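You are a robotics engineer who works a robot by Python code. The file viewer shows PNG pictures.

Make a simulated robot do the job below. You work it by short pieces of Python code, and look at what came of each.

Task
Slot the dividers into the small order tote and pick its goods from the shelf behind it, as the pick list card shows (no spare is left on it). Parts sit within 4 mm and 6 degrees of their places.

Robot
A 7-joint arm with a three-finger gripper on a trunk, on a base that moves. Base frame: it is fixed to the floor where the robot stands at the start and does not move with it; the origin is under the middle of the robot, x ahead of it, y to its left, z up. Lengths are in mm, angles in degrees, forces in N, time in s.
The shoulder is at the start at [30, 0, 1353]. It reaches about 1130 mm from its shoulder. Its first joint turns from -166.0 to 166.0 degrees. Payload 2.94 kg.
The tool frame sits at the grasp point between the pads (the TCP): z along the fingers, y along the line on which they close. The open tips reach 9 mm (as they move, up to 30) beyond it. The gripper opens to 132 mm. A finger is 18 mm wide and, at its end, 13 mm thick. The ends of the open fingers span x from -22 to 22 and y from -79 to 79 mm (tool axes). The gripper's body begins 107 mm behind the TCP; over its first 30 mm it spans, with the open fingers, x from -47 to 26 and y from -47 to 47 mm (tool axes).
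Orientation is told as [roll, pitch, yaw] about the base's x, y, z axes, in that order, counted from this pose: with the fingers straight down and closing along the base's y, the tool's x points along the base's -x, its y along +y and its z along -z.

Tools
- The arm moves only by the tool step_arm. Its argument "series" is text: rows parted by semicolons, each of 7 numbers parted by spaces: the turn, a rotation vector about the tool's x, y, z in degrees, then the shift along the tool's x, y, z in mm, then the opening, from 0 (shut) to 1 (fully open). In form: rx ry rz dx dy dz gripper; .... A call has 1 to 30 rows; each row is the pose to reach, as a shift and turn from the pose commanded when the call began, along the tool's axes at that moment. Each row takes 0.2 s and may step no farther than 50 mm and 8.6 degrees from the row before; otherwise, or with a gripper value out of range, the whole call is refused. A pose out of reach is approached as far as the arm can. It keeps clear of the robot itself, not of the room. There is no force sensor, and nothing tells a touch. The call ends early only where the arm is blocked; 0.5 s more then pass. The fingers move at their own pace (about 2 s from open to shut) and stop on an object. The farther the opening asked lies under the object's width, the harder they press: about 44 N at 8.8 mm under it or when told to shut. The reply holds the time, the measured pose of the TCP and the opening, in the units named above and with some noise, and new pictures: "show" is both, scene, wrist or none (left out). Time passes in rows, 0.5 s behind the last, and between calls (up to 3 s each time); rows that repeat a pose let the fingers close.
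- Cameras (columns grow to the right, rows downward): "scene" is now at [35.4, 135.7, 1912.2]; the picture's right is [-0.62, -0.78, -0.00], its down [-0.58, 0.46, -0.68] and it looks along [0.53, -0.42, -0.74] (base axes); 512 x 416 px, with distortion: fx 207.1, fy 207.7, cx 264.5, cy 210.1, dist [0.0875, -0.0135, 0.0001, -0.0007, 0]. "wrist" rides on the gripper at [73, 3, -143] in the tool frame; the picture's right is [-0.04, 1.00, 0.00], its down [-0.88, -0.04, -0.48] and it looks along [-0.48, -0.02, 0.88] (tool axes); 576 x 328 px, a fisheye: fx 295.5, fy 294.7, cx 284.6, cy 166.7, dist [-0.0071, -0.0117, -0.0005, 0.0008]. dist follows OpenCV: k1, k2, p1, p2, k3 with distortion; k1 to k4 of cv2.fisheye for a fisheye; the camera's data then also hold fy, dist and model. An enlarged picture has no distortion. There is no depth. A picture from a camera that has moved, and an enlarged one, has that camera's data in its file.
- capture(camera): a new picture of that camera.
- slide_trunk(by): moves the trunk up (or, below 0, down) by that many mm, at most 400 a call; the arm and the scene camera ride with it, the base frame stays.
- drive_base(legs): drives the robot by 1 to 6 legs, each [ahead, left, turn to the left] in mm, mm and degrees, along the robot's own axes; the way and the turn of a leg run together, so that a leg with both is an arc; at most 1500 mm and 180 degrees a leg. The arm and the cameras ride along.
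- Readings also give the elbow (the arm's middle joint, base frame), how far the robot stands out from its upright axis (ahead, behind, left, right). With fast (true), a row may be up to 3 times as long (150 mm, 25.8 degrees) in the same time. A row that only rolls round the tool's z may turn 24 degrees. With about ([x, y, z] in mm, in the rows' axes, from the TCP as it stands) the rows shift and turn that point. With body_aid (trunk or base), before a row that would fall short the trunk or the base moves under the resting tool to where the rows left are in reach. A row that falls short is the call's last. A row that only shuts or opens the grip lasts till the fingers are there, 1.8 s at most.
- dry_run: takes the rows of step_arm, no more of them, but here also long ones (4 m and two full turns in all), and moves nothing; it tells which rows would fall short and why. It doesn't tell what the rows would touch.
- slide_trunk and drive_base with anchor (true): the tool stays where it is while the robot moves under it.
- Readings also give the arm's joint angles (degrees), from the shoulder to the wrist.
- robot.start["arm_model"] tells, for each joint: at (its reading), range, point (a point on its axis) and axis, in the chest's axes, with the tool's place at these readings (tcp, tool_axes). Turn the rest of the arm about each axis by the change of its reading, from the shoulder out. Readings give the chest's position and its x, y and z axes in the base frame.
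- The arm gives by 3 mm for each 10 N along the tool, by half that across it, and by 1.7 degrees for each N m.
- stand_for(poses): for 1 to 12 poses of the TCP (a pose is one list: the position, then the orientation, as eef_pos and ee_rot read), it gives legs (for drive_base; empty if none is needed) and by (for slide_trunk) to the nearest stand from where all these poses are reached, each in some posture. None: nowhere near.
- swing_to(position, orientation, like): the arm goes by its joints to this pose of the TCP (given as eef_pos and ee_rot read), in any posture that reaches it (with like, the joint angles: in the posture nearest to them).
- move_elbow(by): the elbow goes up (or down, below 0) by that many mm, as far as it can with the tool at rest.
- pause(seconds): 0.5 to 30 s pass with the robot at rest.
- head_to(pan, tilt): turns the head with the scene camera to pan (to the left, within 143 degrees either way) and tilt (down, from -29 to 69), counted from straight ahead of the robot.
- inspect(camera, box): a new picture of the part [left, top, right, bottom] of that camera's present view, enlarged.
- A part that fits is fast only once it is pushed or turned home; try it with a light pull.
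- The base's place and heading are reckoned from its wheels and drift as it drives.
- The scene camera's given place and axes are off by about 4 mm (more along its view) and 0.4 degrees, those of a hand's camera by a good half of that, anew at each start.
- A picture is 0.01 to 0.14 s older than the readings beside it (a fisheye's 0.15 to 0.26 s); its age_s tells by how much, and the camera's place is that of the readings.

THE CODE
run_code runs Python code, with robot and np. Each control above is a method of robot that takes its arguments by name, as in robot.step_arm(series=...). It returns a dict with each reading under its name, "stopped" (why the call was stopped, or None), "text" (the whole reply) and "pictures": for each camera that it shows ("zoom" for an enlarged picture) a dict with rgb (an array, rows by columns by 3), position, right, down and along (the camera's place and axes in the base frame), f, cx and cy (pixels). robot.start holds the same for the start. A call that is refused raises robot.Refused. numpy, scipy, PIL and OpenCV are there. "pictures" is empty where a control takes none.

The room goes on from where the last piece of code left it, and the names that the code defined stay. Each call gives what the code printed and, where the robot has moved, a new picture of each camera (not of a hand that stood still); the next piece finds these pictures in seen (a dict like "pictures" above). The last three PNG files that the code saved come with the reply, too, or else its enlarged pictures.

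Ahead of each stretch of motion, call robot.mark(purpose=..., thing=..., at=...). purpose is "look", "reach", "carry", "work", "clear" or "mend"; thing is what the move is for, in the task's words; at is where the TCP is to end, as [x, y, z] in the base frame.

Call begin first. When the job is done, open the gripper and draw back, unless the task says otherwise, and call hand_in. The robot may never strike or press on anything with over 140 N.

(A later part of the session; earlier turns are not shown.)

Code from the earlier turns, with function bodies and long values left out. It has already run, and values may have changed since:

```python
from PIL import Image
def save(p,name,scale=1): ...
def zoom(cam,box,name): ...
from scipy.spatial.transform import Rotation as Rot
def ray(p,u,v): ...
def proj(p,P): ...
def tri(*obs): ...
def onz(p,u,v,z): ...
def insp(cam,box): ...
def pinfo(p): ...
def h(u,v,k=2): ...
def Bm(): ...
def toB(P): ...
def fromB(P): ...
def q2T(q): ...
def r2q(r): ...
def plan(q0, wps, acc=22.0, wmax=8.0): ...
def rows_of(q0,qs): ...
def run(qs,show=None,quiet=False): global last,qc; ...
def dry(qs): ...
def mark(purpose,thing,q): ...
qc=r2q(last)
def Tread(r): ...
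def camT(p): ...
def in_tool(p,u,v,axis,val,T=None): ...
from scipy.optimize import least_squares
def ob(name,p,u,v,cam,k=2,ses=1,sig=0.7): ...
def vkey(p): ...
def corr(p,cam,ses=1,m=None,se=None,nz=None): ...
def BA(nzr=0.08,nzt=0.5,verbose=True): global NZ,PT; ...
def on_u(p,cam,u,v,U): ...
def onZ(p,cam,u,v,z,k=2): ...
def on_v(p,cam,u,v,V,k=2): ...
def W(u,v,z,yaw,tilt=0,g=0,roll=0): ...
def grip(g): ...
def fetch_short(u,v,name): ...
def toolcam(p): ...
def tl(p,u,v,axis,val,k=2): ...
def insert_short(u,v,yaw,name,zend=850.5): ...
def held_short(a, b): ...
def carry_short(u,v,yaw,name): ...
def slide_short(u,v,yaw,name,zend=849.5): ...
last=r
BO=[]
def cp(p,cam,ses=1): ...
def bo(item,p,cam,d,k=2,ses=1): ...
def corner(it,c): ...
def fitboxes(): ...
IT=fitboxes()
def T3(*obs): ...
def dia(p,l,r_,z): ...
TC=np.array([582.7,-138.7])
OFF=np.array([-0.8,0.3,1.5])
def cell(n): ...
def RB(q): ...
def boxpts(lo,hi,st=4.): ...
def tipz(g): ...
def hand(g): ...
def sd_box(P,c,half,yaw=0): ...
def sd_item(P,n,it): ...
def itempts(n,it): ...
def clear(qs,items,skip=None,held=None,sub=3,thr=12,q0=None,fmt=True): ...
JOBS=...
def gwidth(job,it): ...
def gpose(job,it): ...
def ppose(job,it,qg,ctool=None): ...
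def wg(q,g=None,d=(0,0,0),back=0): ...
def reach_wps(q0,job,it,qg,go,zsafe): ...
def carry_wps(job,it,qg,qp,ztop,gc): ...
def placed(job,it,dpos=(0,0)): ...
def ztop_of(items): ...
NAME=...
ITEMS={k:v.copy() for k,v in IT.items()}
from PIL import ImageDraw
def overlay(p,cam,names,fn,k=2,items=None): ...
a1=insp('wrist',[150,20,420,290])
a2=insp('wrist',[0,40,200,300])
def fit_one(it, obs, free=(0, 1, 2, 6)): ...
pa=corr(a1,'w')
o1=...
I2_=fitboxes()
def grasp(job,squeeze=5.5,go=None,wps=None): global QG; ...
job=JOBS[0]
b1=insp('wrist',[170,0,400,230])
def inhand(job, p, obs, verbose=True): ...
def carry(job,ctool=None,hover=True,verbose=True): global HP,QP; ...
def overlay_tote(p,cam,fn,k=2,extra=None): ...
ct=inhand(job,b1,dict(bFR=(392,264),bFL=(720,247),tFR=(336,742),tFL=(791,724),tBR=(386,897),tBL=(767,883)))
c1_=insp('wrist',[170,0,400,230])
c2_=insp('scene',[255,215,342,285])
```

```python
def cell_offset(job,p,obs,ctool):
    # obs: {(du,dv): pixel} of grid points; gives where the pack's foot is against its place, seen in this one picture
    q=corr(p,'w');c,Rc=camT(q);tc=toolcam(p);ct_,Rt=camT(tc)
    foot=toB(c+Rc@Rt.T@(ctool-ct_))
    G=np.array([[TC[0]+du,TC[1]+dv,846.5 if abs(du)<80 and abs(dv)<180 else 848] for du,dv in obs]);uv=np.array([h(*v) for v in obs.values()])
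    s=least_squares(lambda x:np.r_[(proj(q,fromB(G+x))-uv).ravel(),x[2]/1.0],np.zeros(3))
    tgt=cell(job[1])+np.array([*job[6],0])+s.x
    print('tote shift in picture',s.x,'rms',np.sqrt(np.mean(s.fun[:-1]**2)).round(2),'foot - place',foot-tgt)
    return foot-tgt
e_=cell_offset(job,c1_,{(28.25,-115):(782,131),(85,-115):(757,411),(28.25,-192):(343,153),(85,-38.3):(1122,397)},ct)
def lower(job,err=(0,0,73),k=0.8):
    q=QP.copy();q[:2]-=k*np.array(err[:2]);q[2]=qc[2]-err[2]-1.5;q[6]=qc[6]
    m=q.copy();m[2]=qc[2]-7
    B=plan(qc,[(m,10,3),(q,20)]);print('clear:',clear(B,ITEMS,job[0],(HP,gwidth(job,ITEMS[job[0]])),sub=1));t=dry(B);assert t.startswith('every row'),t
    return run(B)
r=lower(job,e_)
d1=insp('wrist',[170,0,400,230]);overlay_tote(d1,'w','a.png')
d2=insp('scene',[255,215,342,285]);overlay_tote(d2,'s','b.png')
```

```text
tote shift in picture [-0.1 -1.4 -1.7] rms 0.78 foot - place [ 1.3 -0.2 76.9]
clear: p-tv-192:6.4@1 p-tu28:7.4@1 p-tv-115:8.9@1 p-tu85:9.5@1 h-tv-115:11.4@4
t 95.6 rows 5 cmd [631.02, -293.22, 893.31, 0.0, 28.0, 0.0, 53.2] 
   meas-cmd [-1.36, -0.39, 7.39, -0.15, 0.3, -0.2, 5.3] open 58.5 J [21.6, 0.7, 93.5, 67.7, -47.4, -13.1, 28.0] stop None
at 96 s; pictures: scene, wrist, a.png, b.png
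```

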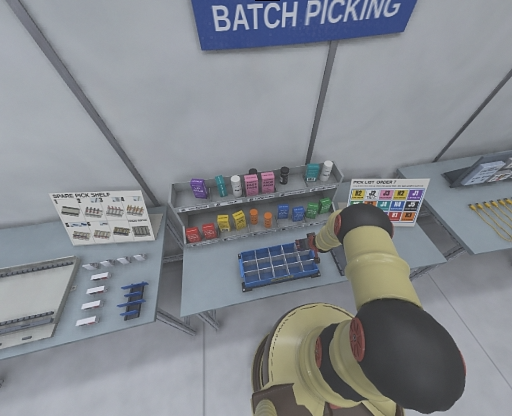

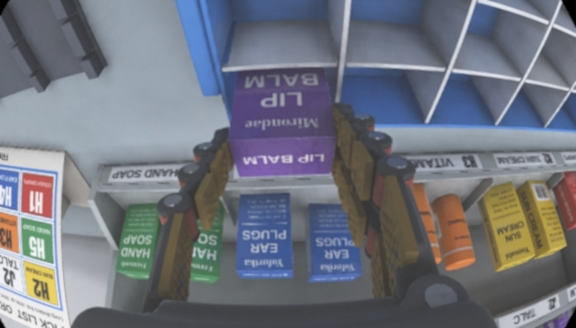

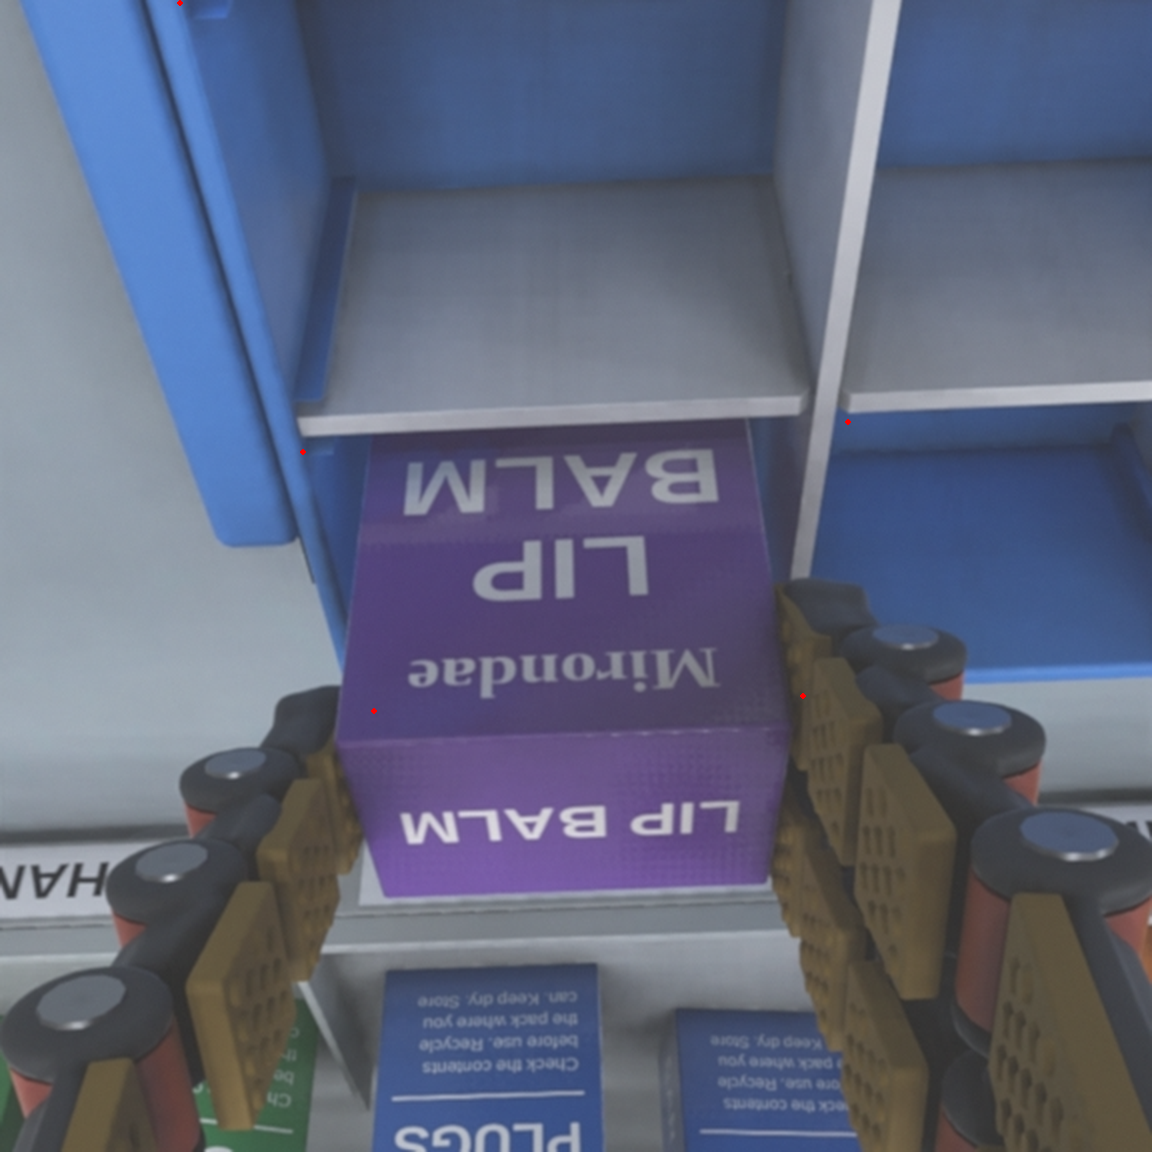

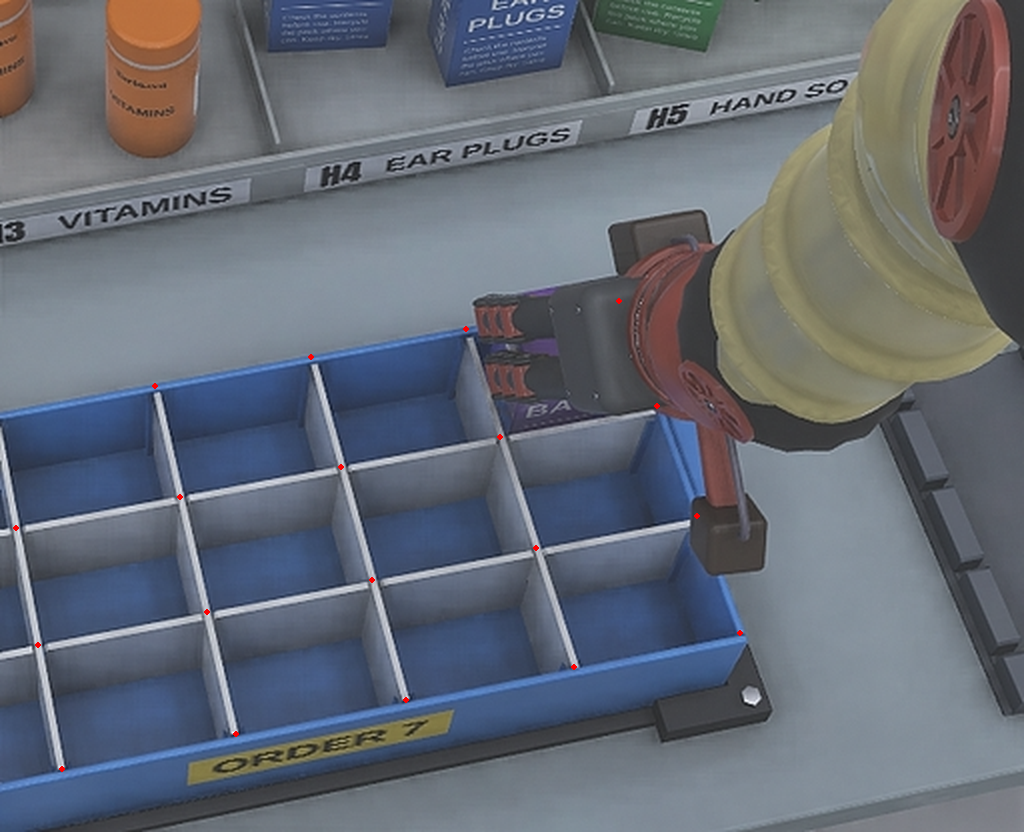

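```python
def release(job,extra=7,dz=0):
    n=job[0];g=last['opening']+extra
    mark('clear',NAME[n[:-1]],wg(qc,d=(0,0,40)))
    ITEMS[n]=placed(job,ITEMS[n]);return run([wg(qc,g,d=(0,0,dz))])
def reach(job,margin=13,full=False,squeeze=5.5):
    global QG
    it=ITEMS[job[0]];w=gwidth(job,it);QG=gpose(job,it);go=w+margin
    wps=reach_wps(qc,job,it,QG,go,ztop_of(ITEMS)+62)
    A=list(plan(qc,wps if full else wps[:-1]))
    chk=A if full else A+list(plan(A[-1],wps[-1:]))
    print('clear:',clear(chk,ITEMS,sub=2));t=dry(chk);assert t.startswith('every row'),t
    if full: A.append(wg(QG,w-squeeze))
    mark('reach',NAME[job[0][:-1]],QG);return run(A)
release(job,9,4.5)
job=JOBS[1];r=reach(job,12)
a1=insp('wrist',[150,0,420,250]);overlay(a1,'w',list(ITEMS),'a.png')
a3=insp('scene',[255,215,342,285]);overlay(a3,'s',['lip1'],'b.png')
```

```text
t 96.4 rows 1 cmd [631.02, -293.22, 897.81, 0.0, 28.0, 0.0, 67.5] 
   meas-cmd [-0.51, 0.67, 1.79, 0.05, 0.2, -0.3, 0.0] open 67.5 J [21.6, 0.3, 93.8, 68.0, -47.2, -13.1, 27.8] stop None
clear: h-lip1:3.7@0 h-sun2:5.6@17 h-sun1:6.0@16 h-cough2:6.7@17
t 100.8 rows 14 cmd [825.75, 127.09, 988.99, -7.78, 25.0, 0.0, 71.58] 
   meas-cmd [1.22, -0.25, 2.71, -0.07, -0.1, -0.1, -0.48] open 71.1 J [-26.4, 25.6, 69.0, 39.4, -30.7, 28.4, 59.9] stop None
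at 101 s; pictures: scene, wrist, a.png, b.png
```

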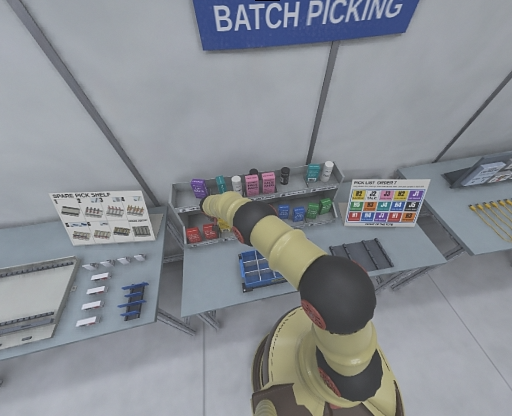

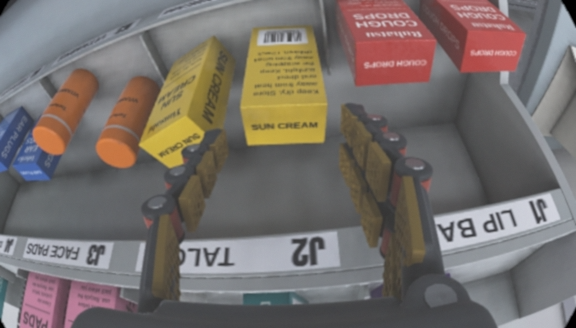

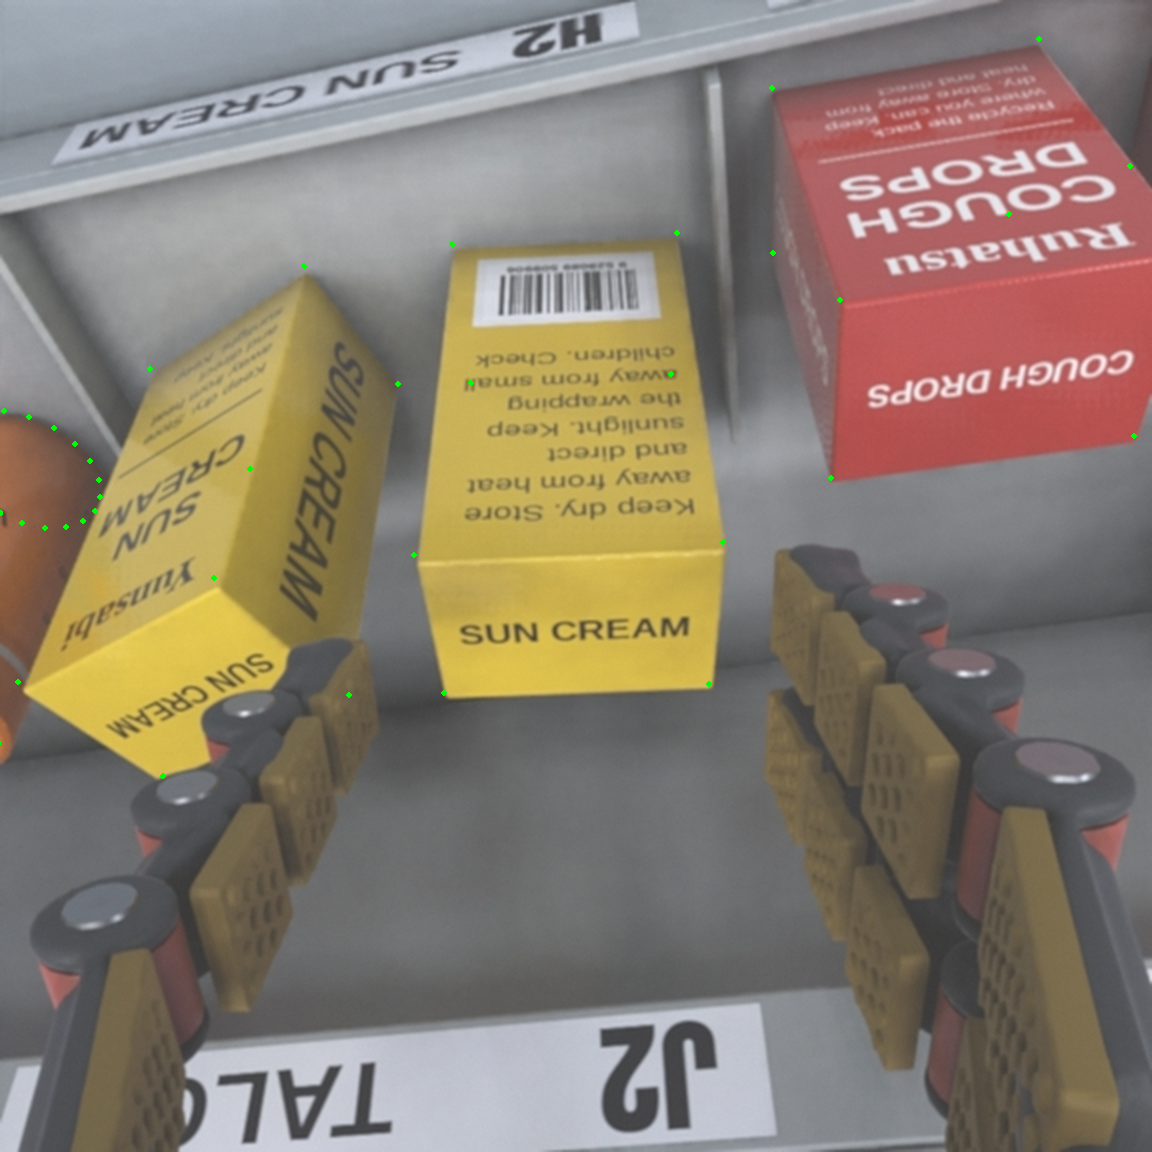

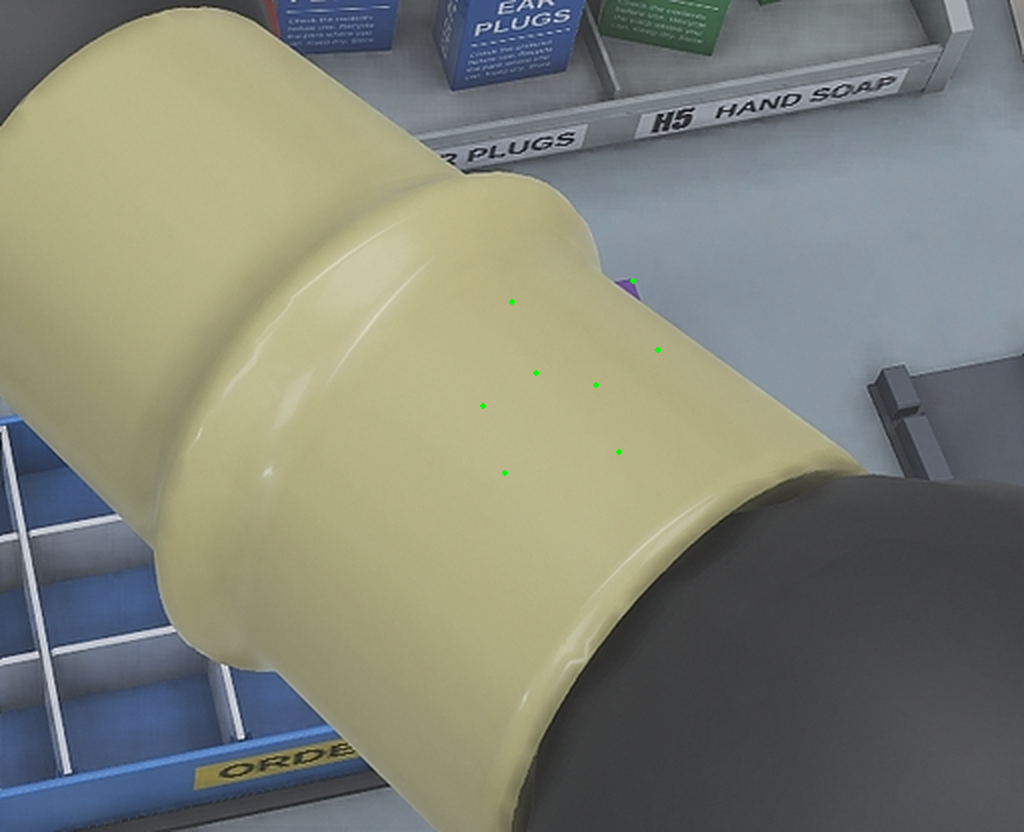

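```python
ITEMS['sun1'][0]+=1.0;ITEMS['sun1'][1]+=0.4;ITEMS['sun2'][0]+=1.3;ITEMS['sun2'][1]+=0.5
r=grasp(job)
b1=insp('wrist',[170,0,400,230]);overlay(b1,'w',['sun1'],'a.png')
```

```text
t 103.4 rows 5 cmd [846.85, 124.74, 945.49, -7.78, 25.0, 0.0, 54.08] 
   meas-cmd [-1.01, 0.82, 0.91, -0.17, 0.1, -0.4, 5.02] open 59.1 J [-25.7, 34.2, 65.5, 35.8, -32.6, 26.8, 61.3] stop None
at 103 s; pictures: scene, wrist, a.png
```

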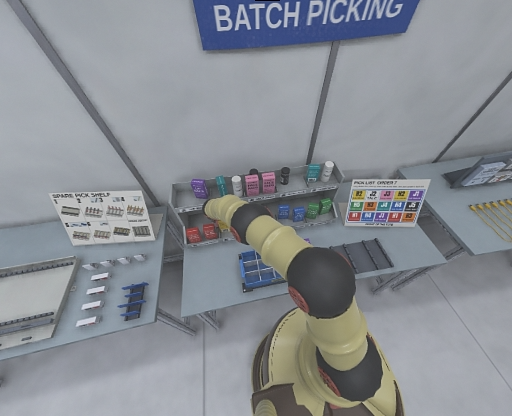

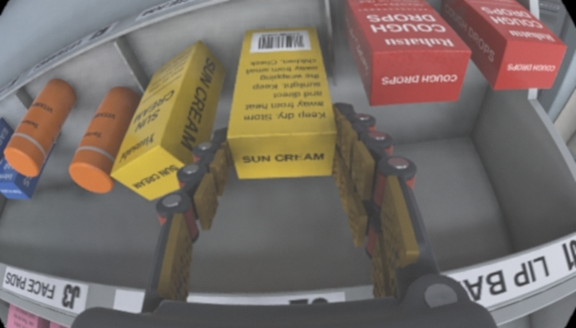

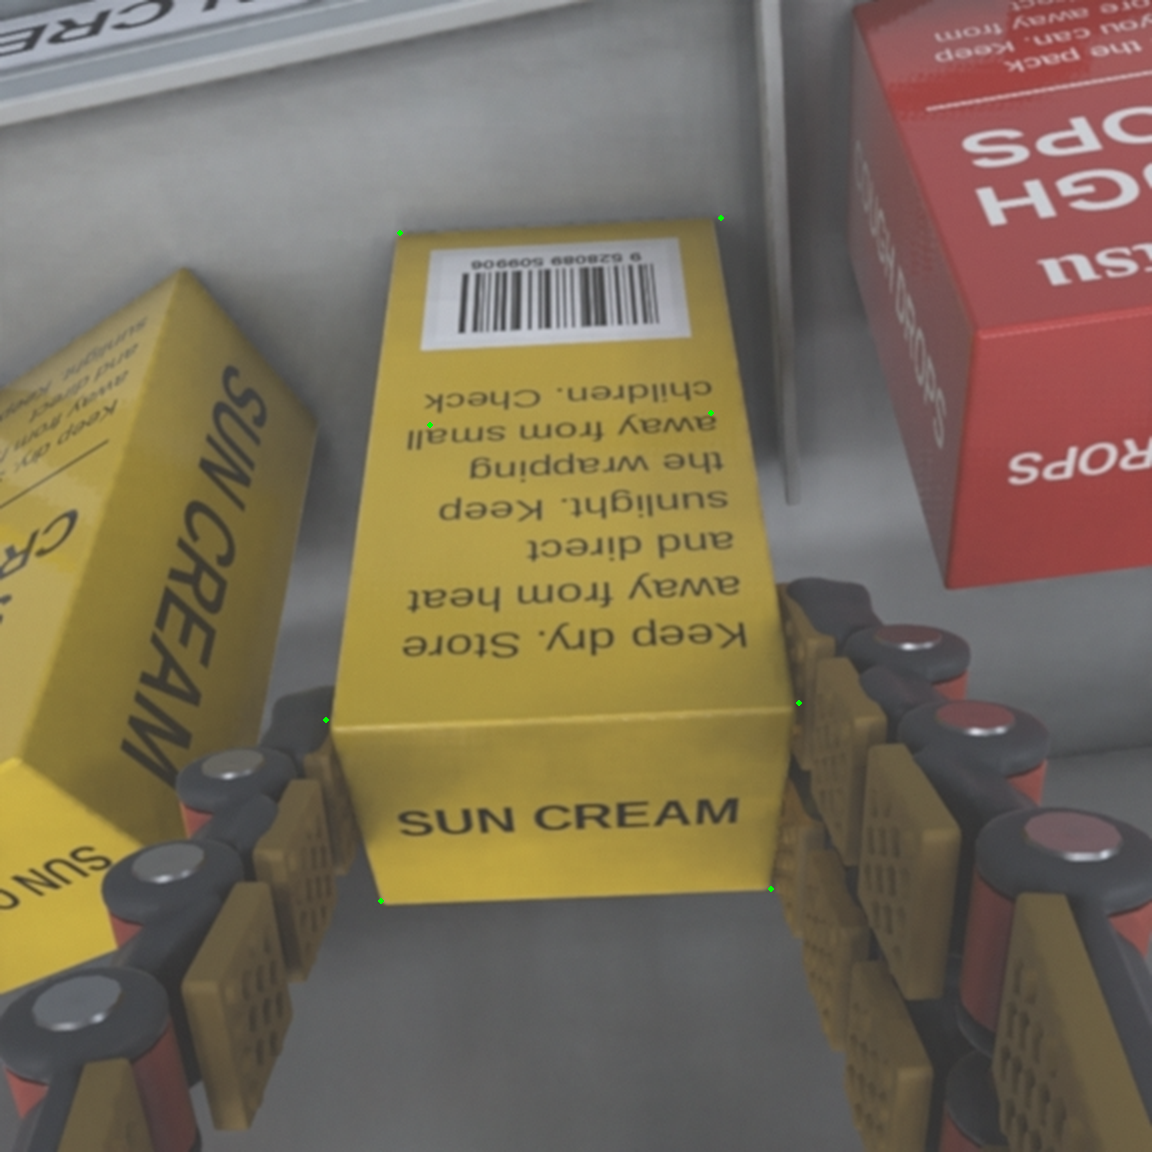

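```python
ct=inhand(job,b1,dict(bFR=(399,235),bFL=(714,220),tFR=(331,730),tFL=(795,708),tBR=(382,904),tBL=(771,889)))
r=carry(job,ct)
c1_=insp('wrist',[170,0,400,230]);overlay_tote(c1_,'w','a.png',extra=[corner(ITEMS['lip1'],c) for c in ('tFL','tFR','tBL','tBR')])
c2_=insp('scene',[255,215,342,285]);overlay_tote(c2_,'s','b.png',extra=[corner(ITEMS['lip1'],c) for c in ('tFL','tFR','tBL','tBR')])
```

```text
foot shift (bench axes) [-0.5 -0.5 -0.2] rot [0.1 0.8 0.4] scale 0.999 rms 0.74
clear: h-sun2:10.7@0
every row is in reach
t 107.6 rows 15 cmd [632.2, -214.63, 988.83, 0.0, 25.0, 0.0, 54.08] 
   meas-cmd [-1.22, 0.57, 1.47, -0.05, -0.2, -0.2, 5.02] open 59.1 J [9.7, -4.6, 74.9, 90.5, -33.1, -6.7, 24.8] stop None
at 108 s; pictures: scene, wrist, a.png, b.png
```

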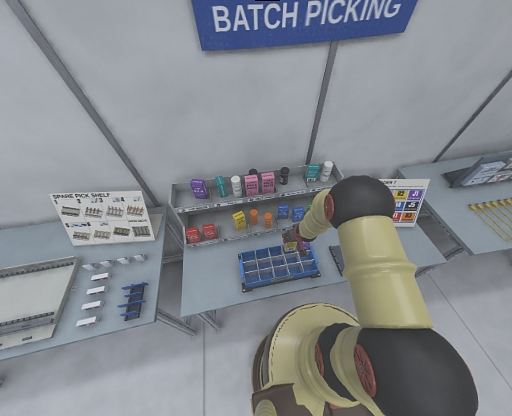

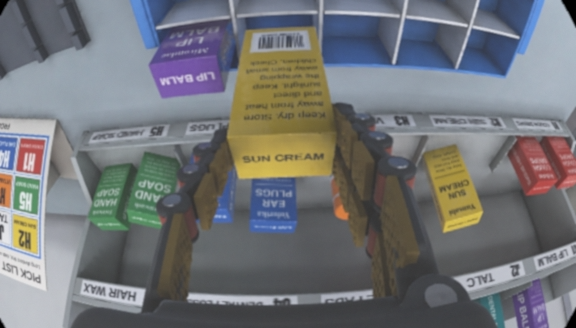

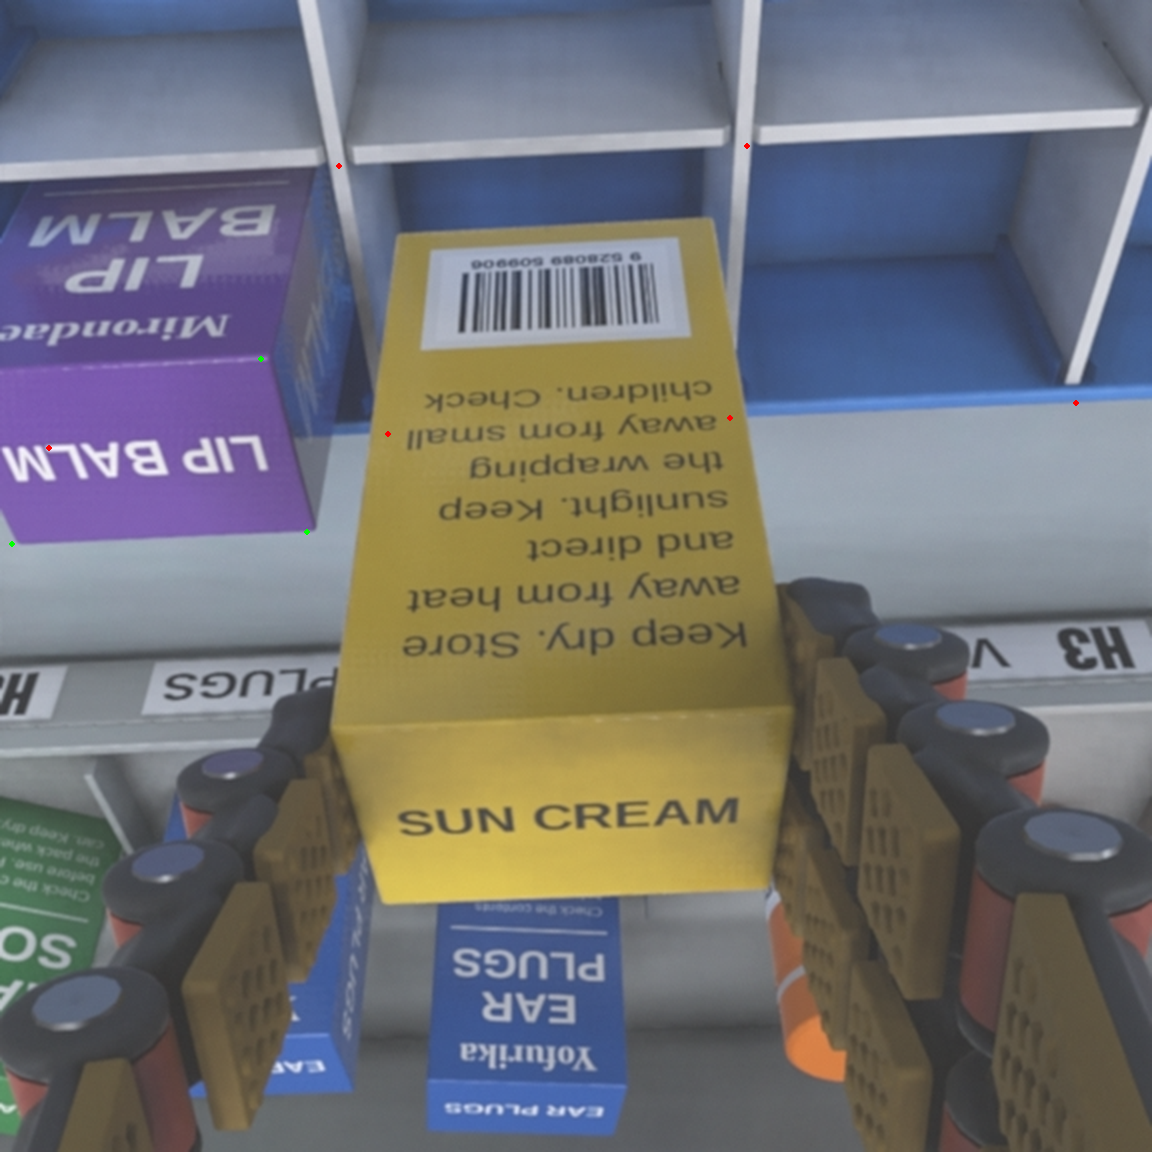

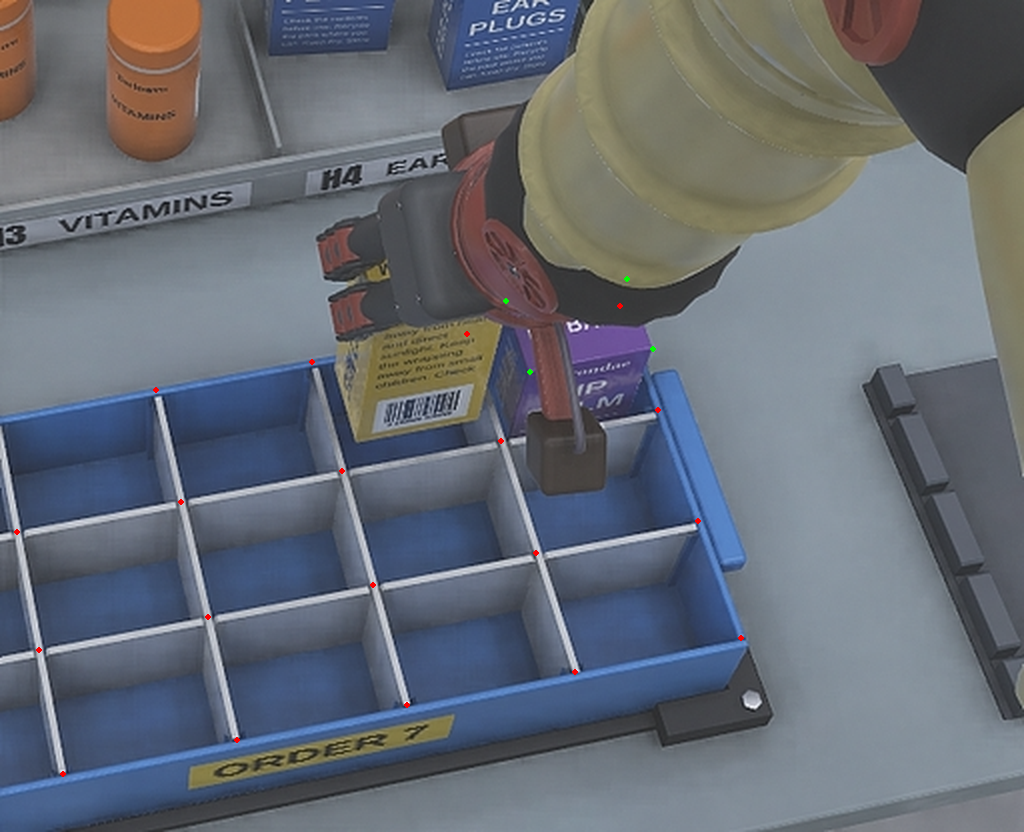

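```python
e_=cell_offset(job,c1_,{(28.25,-115):(336,156),(28.25,-38.3):(743,135),(85,38.3):(1071,393),(28.25,38.3):(1149,116)},ct)
def lower(job,err=(0,0),k=0.7,dz=-1.0):
    q=QP.copy();q[:2]-=k*np.array(err[:2]);q[2]+=dz;q[6]=qc[6]
    m=q.copy();m[2]=qc[2]-7
    B=plan(qc,[(m,12,3),(q,20)]);print('clear:',clear(B,ITEMS,job[0],(HP,gwidth(job,ITEMS[job[0]])),sub=1));t=dry(B);assert t.startswith('every row'),t
    return run(B)
r=lower(job,e_)
d1=insp('wrist',[170,0,400,230]);overlay_tote(d1,'w','a.png')
```

```text
tote shift in picture [-0.8 -1.  -2.4] rms 0.98 foot - place [-0.3  2.7 75.3]
clear: h-lip1:5.2@4 p-tv-115:5.6@1 p-tu85:6.4@1 p-tu28:6.6@1 p-tv-38:8.5@1
t 109.1 rows 5 cmd [632.39, -216.54, 914.83, 0.0, 25.0, 0.0, 54.08] 
   meas-cmd [-1.07, -0.34, 0.17, -0.05, -0.2, -0.1, 5.02] open 59.1 J [10.1, 0.6, 87.2, 76.0, -24.4, -9.4, 15.6] stop None
at 109 s; pictures: scene, wrist, a.png
```

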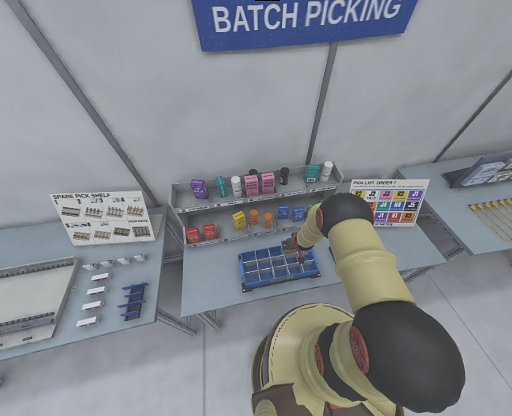

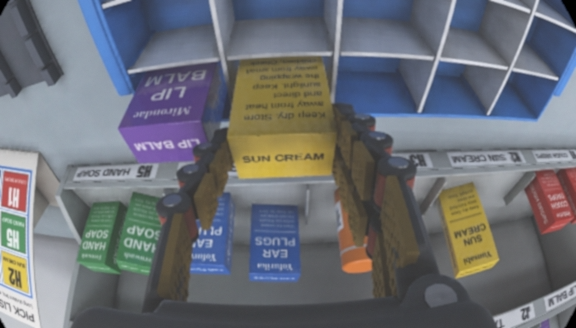

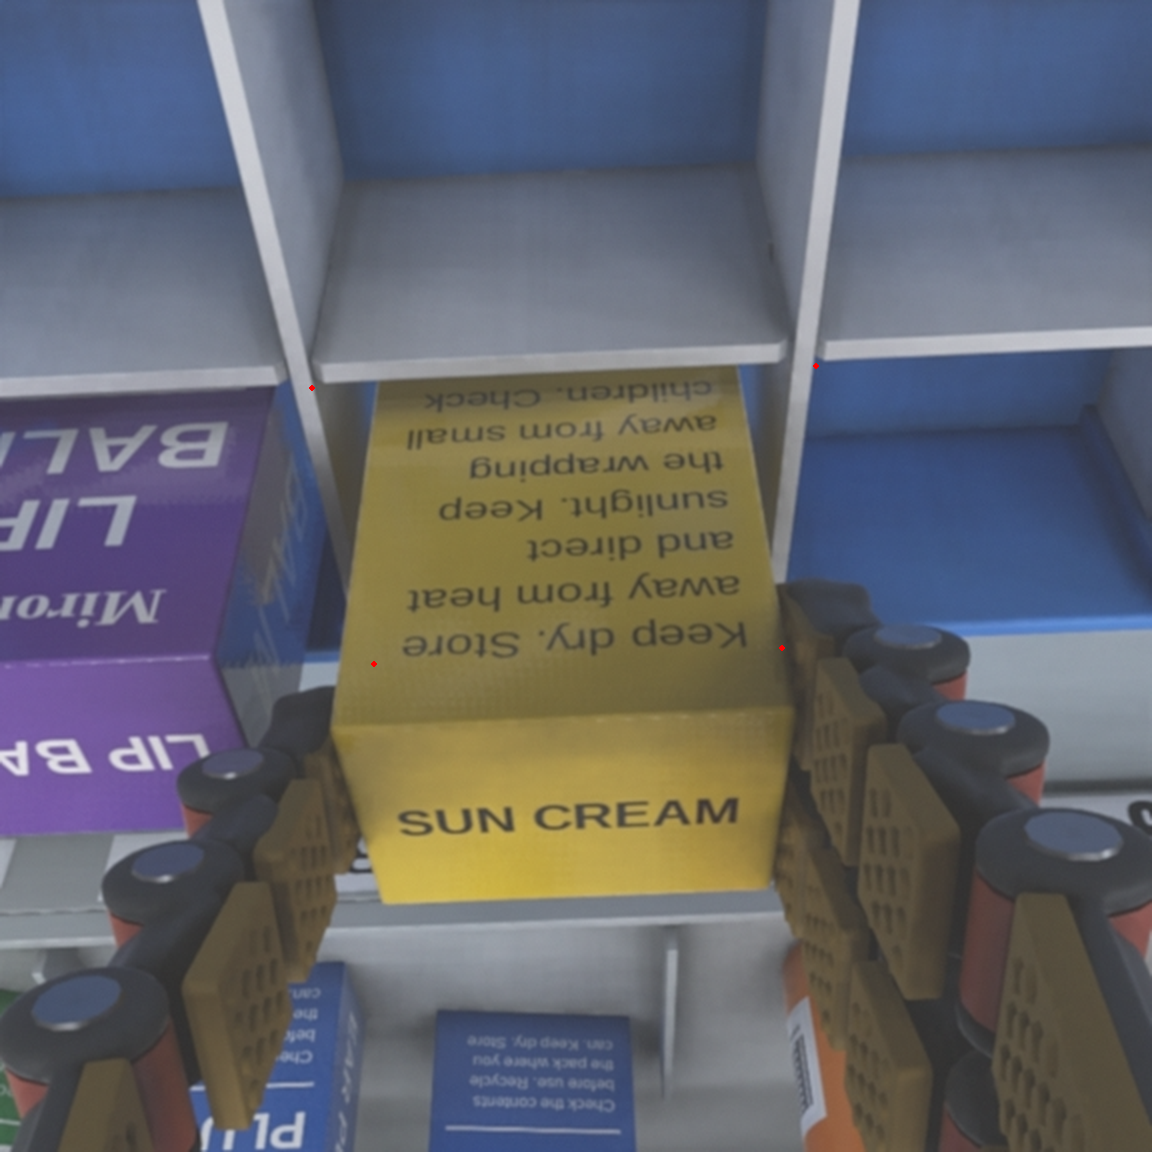

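```python
cell_offset(job,d1,{(28.25,-115):(299,372),(28.25,-38.3):(803,350)},ct)
release(job,5.5,-0.5)
JOBS[2]=('talc1','B2',0,8,20,0,(0,-1))
job=JOBS[2];r=reach(job,9)
a1=insp('wrist',[150,0,420,250]);overlay(a1,'w',list(ITEMS),'a.png')
a3=insp('scene',[255,215,342,285]);overlay(a3,'s',['lip1','sun1'],'b.png')
```

```text
tote shift in picture [-2.  -1.9 -1.1] rms 0.53 foot - place [1.  0.3 0.5]
t 109.8 rows 1 cmd [632.39, -216.54, 914.33, 0.0, 25.0, 0.0, 64.6] 
   meas-cmd [-2.26, 1.0, 1.97, -0.05, -0.2, -0.2, -0.1] open 64.5 J [10.0, 0.6, 87.3, 75.9, -24.3, -9.2, 15.6] stop None
clear: h-face1:0.6@17 h-sun1:1.2@0 h-talc1:4.5@16 h-lip1:5.9@0
t 114.9 rows 14 cmd [915.48, 19.0, 1217.43, 0.0, 8.0, 0.0, 56.0] 
   meas-cmd [-0.13, 0.91, 0.57, 0.05, 0.0, 0.0, 0.4] open 56.4 J [-12.4, 55.5, -15.7, 75.3, -2.1, 56.8, 14.0] stop None
at 115 s; pictures: scene, wrist, a.png, b.png
```

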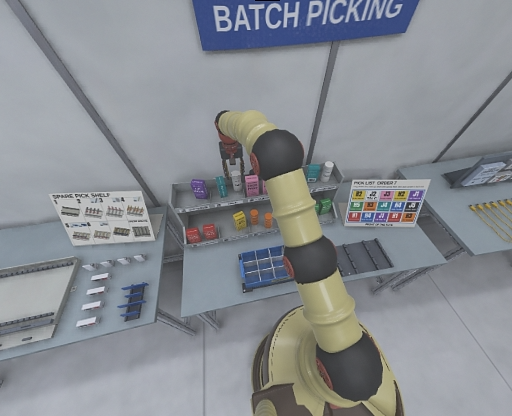

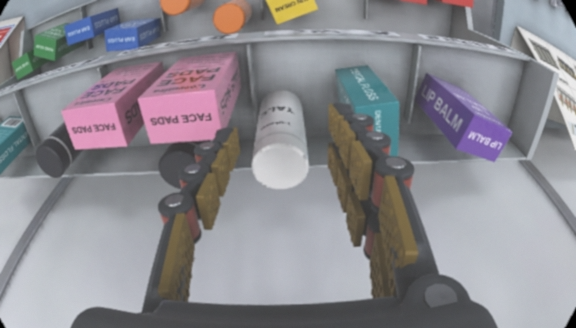

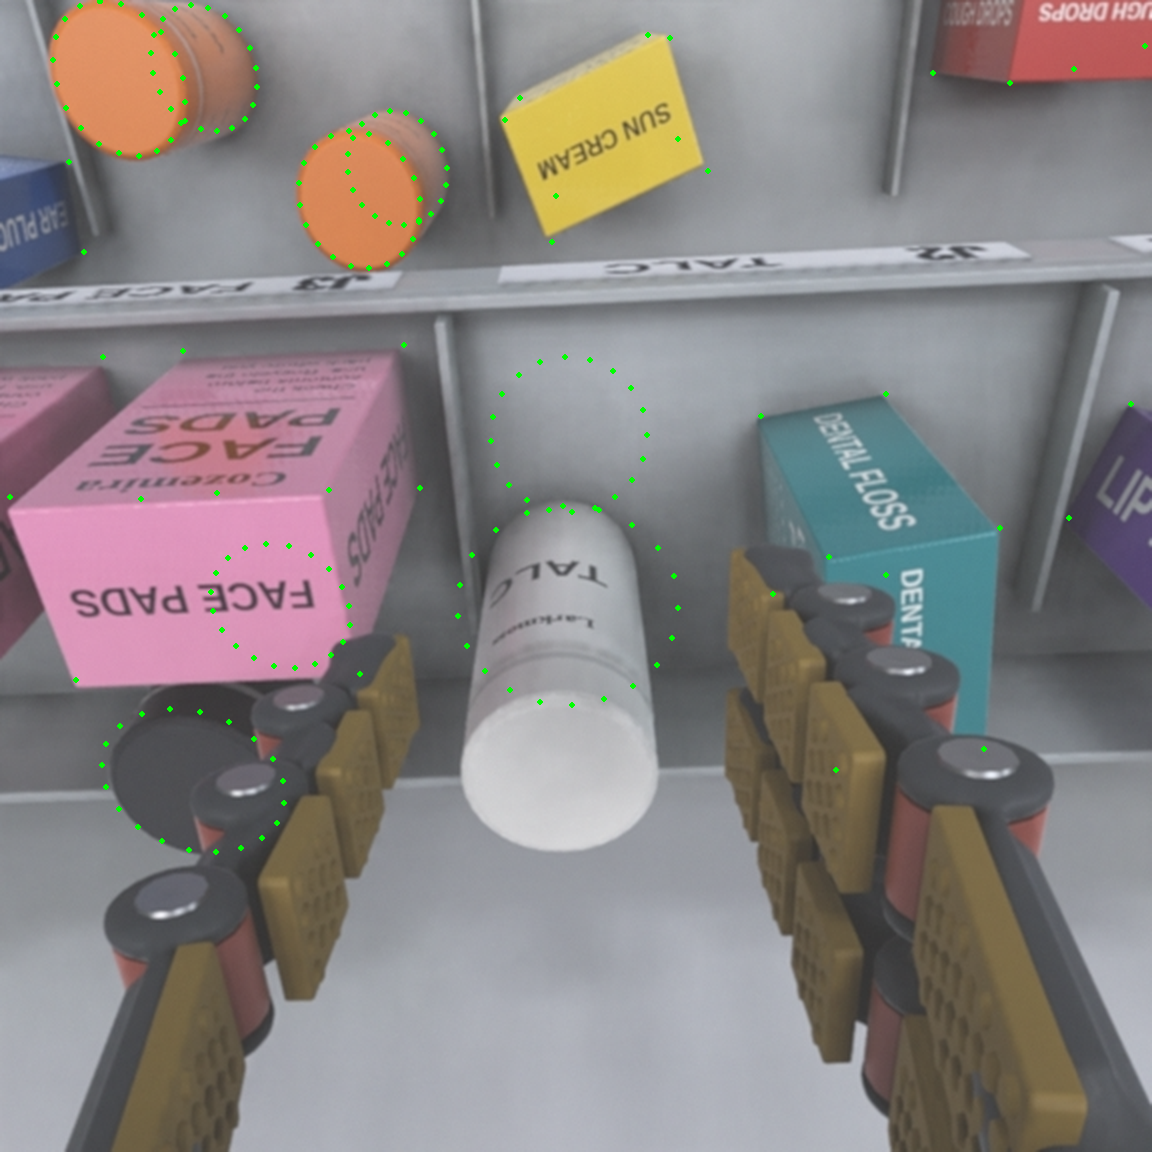

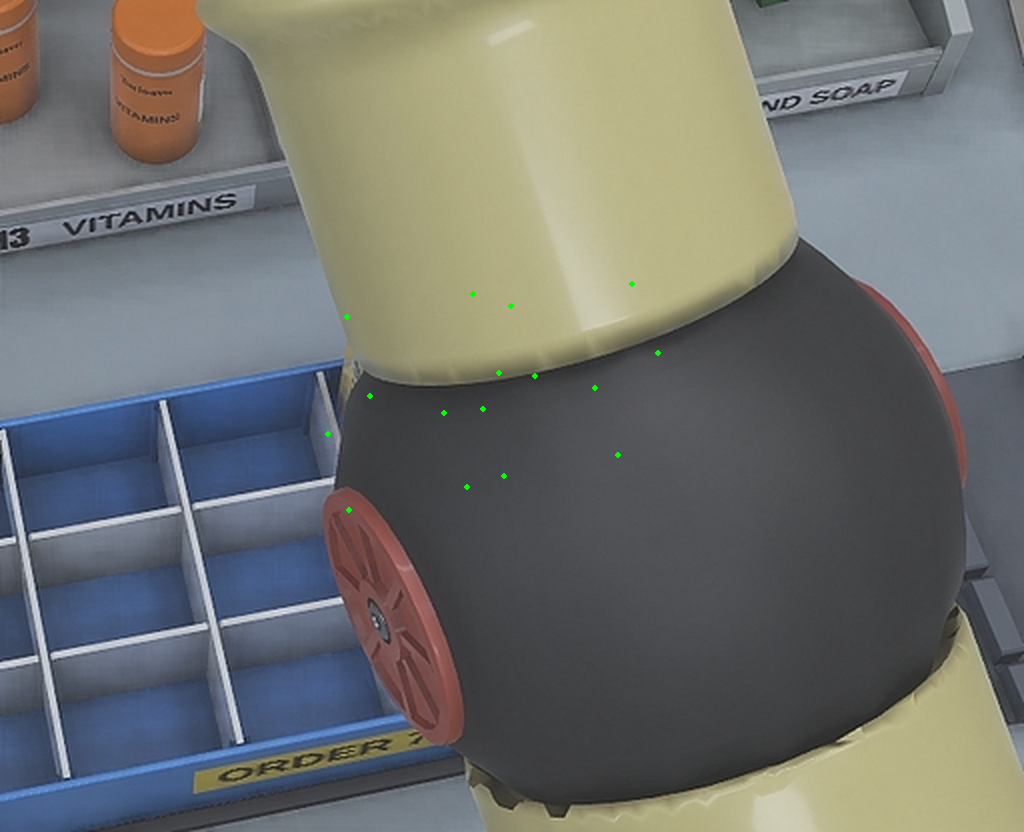

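```python
s1=insp('scene',[190,150,275,219]);overlay(s1,'s',list(ITEMS),'a.png')
print('top',onZ(a1,'w',560,771,1157.2),'edges',onZ(a1,'w',462,772,1157.2),onZ(a1,'w',658,768,1157.2),onZ(a1,'w',560,851,1157.2),onZ(a1,'w',560,691,1157.2),'foot front',onZ(a1,'w',562,501,1044.4))
print('face1',[onZ(a1,'w',*q,1156.5) for q in [(326,501),(11,512),(76,688)]],ITEMS['face1'])
a2=insp('wrist',[0,0,220,220]);overlay(a2,'w',list(ITEMS),'b.png')
a4=insp('wrist',[380,0,576,200]);overlay(a4,'w',list(ITEMS),'c.png')
print(last['text'])
```

```text
top [ 966.1   15.6 1157.2] edges [ 965.4   -7.7 1157.2] [ 966.2   38.8 1157.2] [ 991.1   14.4 1157.2] [ 943.9   16.7 1157.2] foot front [ 943.9   16.3 1044.4]
face1 [array([ 898. ,  -27.8, 1156.5]), array([ 897.7,  -91.3, 1156.5]), array([ 939. ,  -91.9, 1156.5])] [ 916.3  -59.    -1.    63.5   42.3  112.1 1044.4]
t: 114.9
eef_pos: [889.5, -216.9, 1218.0]
ee_rot: [0.0, -8.0, -14.9]
opening: 56.4
joint angles: [-12.4, 55.5, -15.7, 75.3, -2.1, 56.8, 14.0]
elbow: [451.4, -192.2, 1628.0]
joints allow a turn about the tool's z of: [150.0, -180.0]
trunk travel left (down, up): [-417.0, 123.0]
robot x, y, heading: [63.1, -176.2, -14.2]
stands out: [841.0, 291.0, 278.0, 270.0]
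chest position: [73.2, -175.4, 1355.3]
chest axes: [[0.9689, -0.2476, -0.0066], [0.2475, 0.9689, -0.0022], [0.0069, 0.0005, 1.0]]
head pan, tilt: [-12.1, 53.0]
at 115 s; pictures: a.png, b.png, c.png
```

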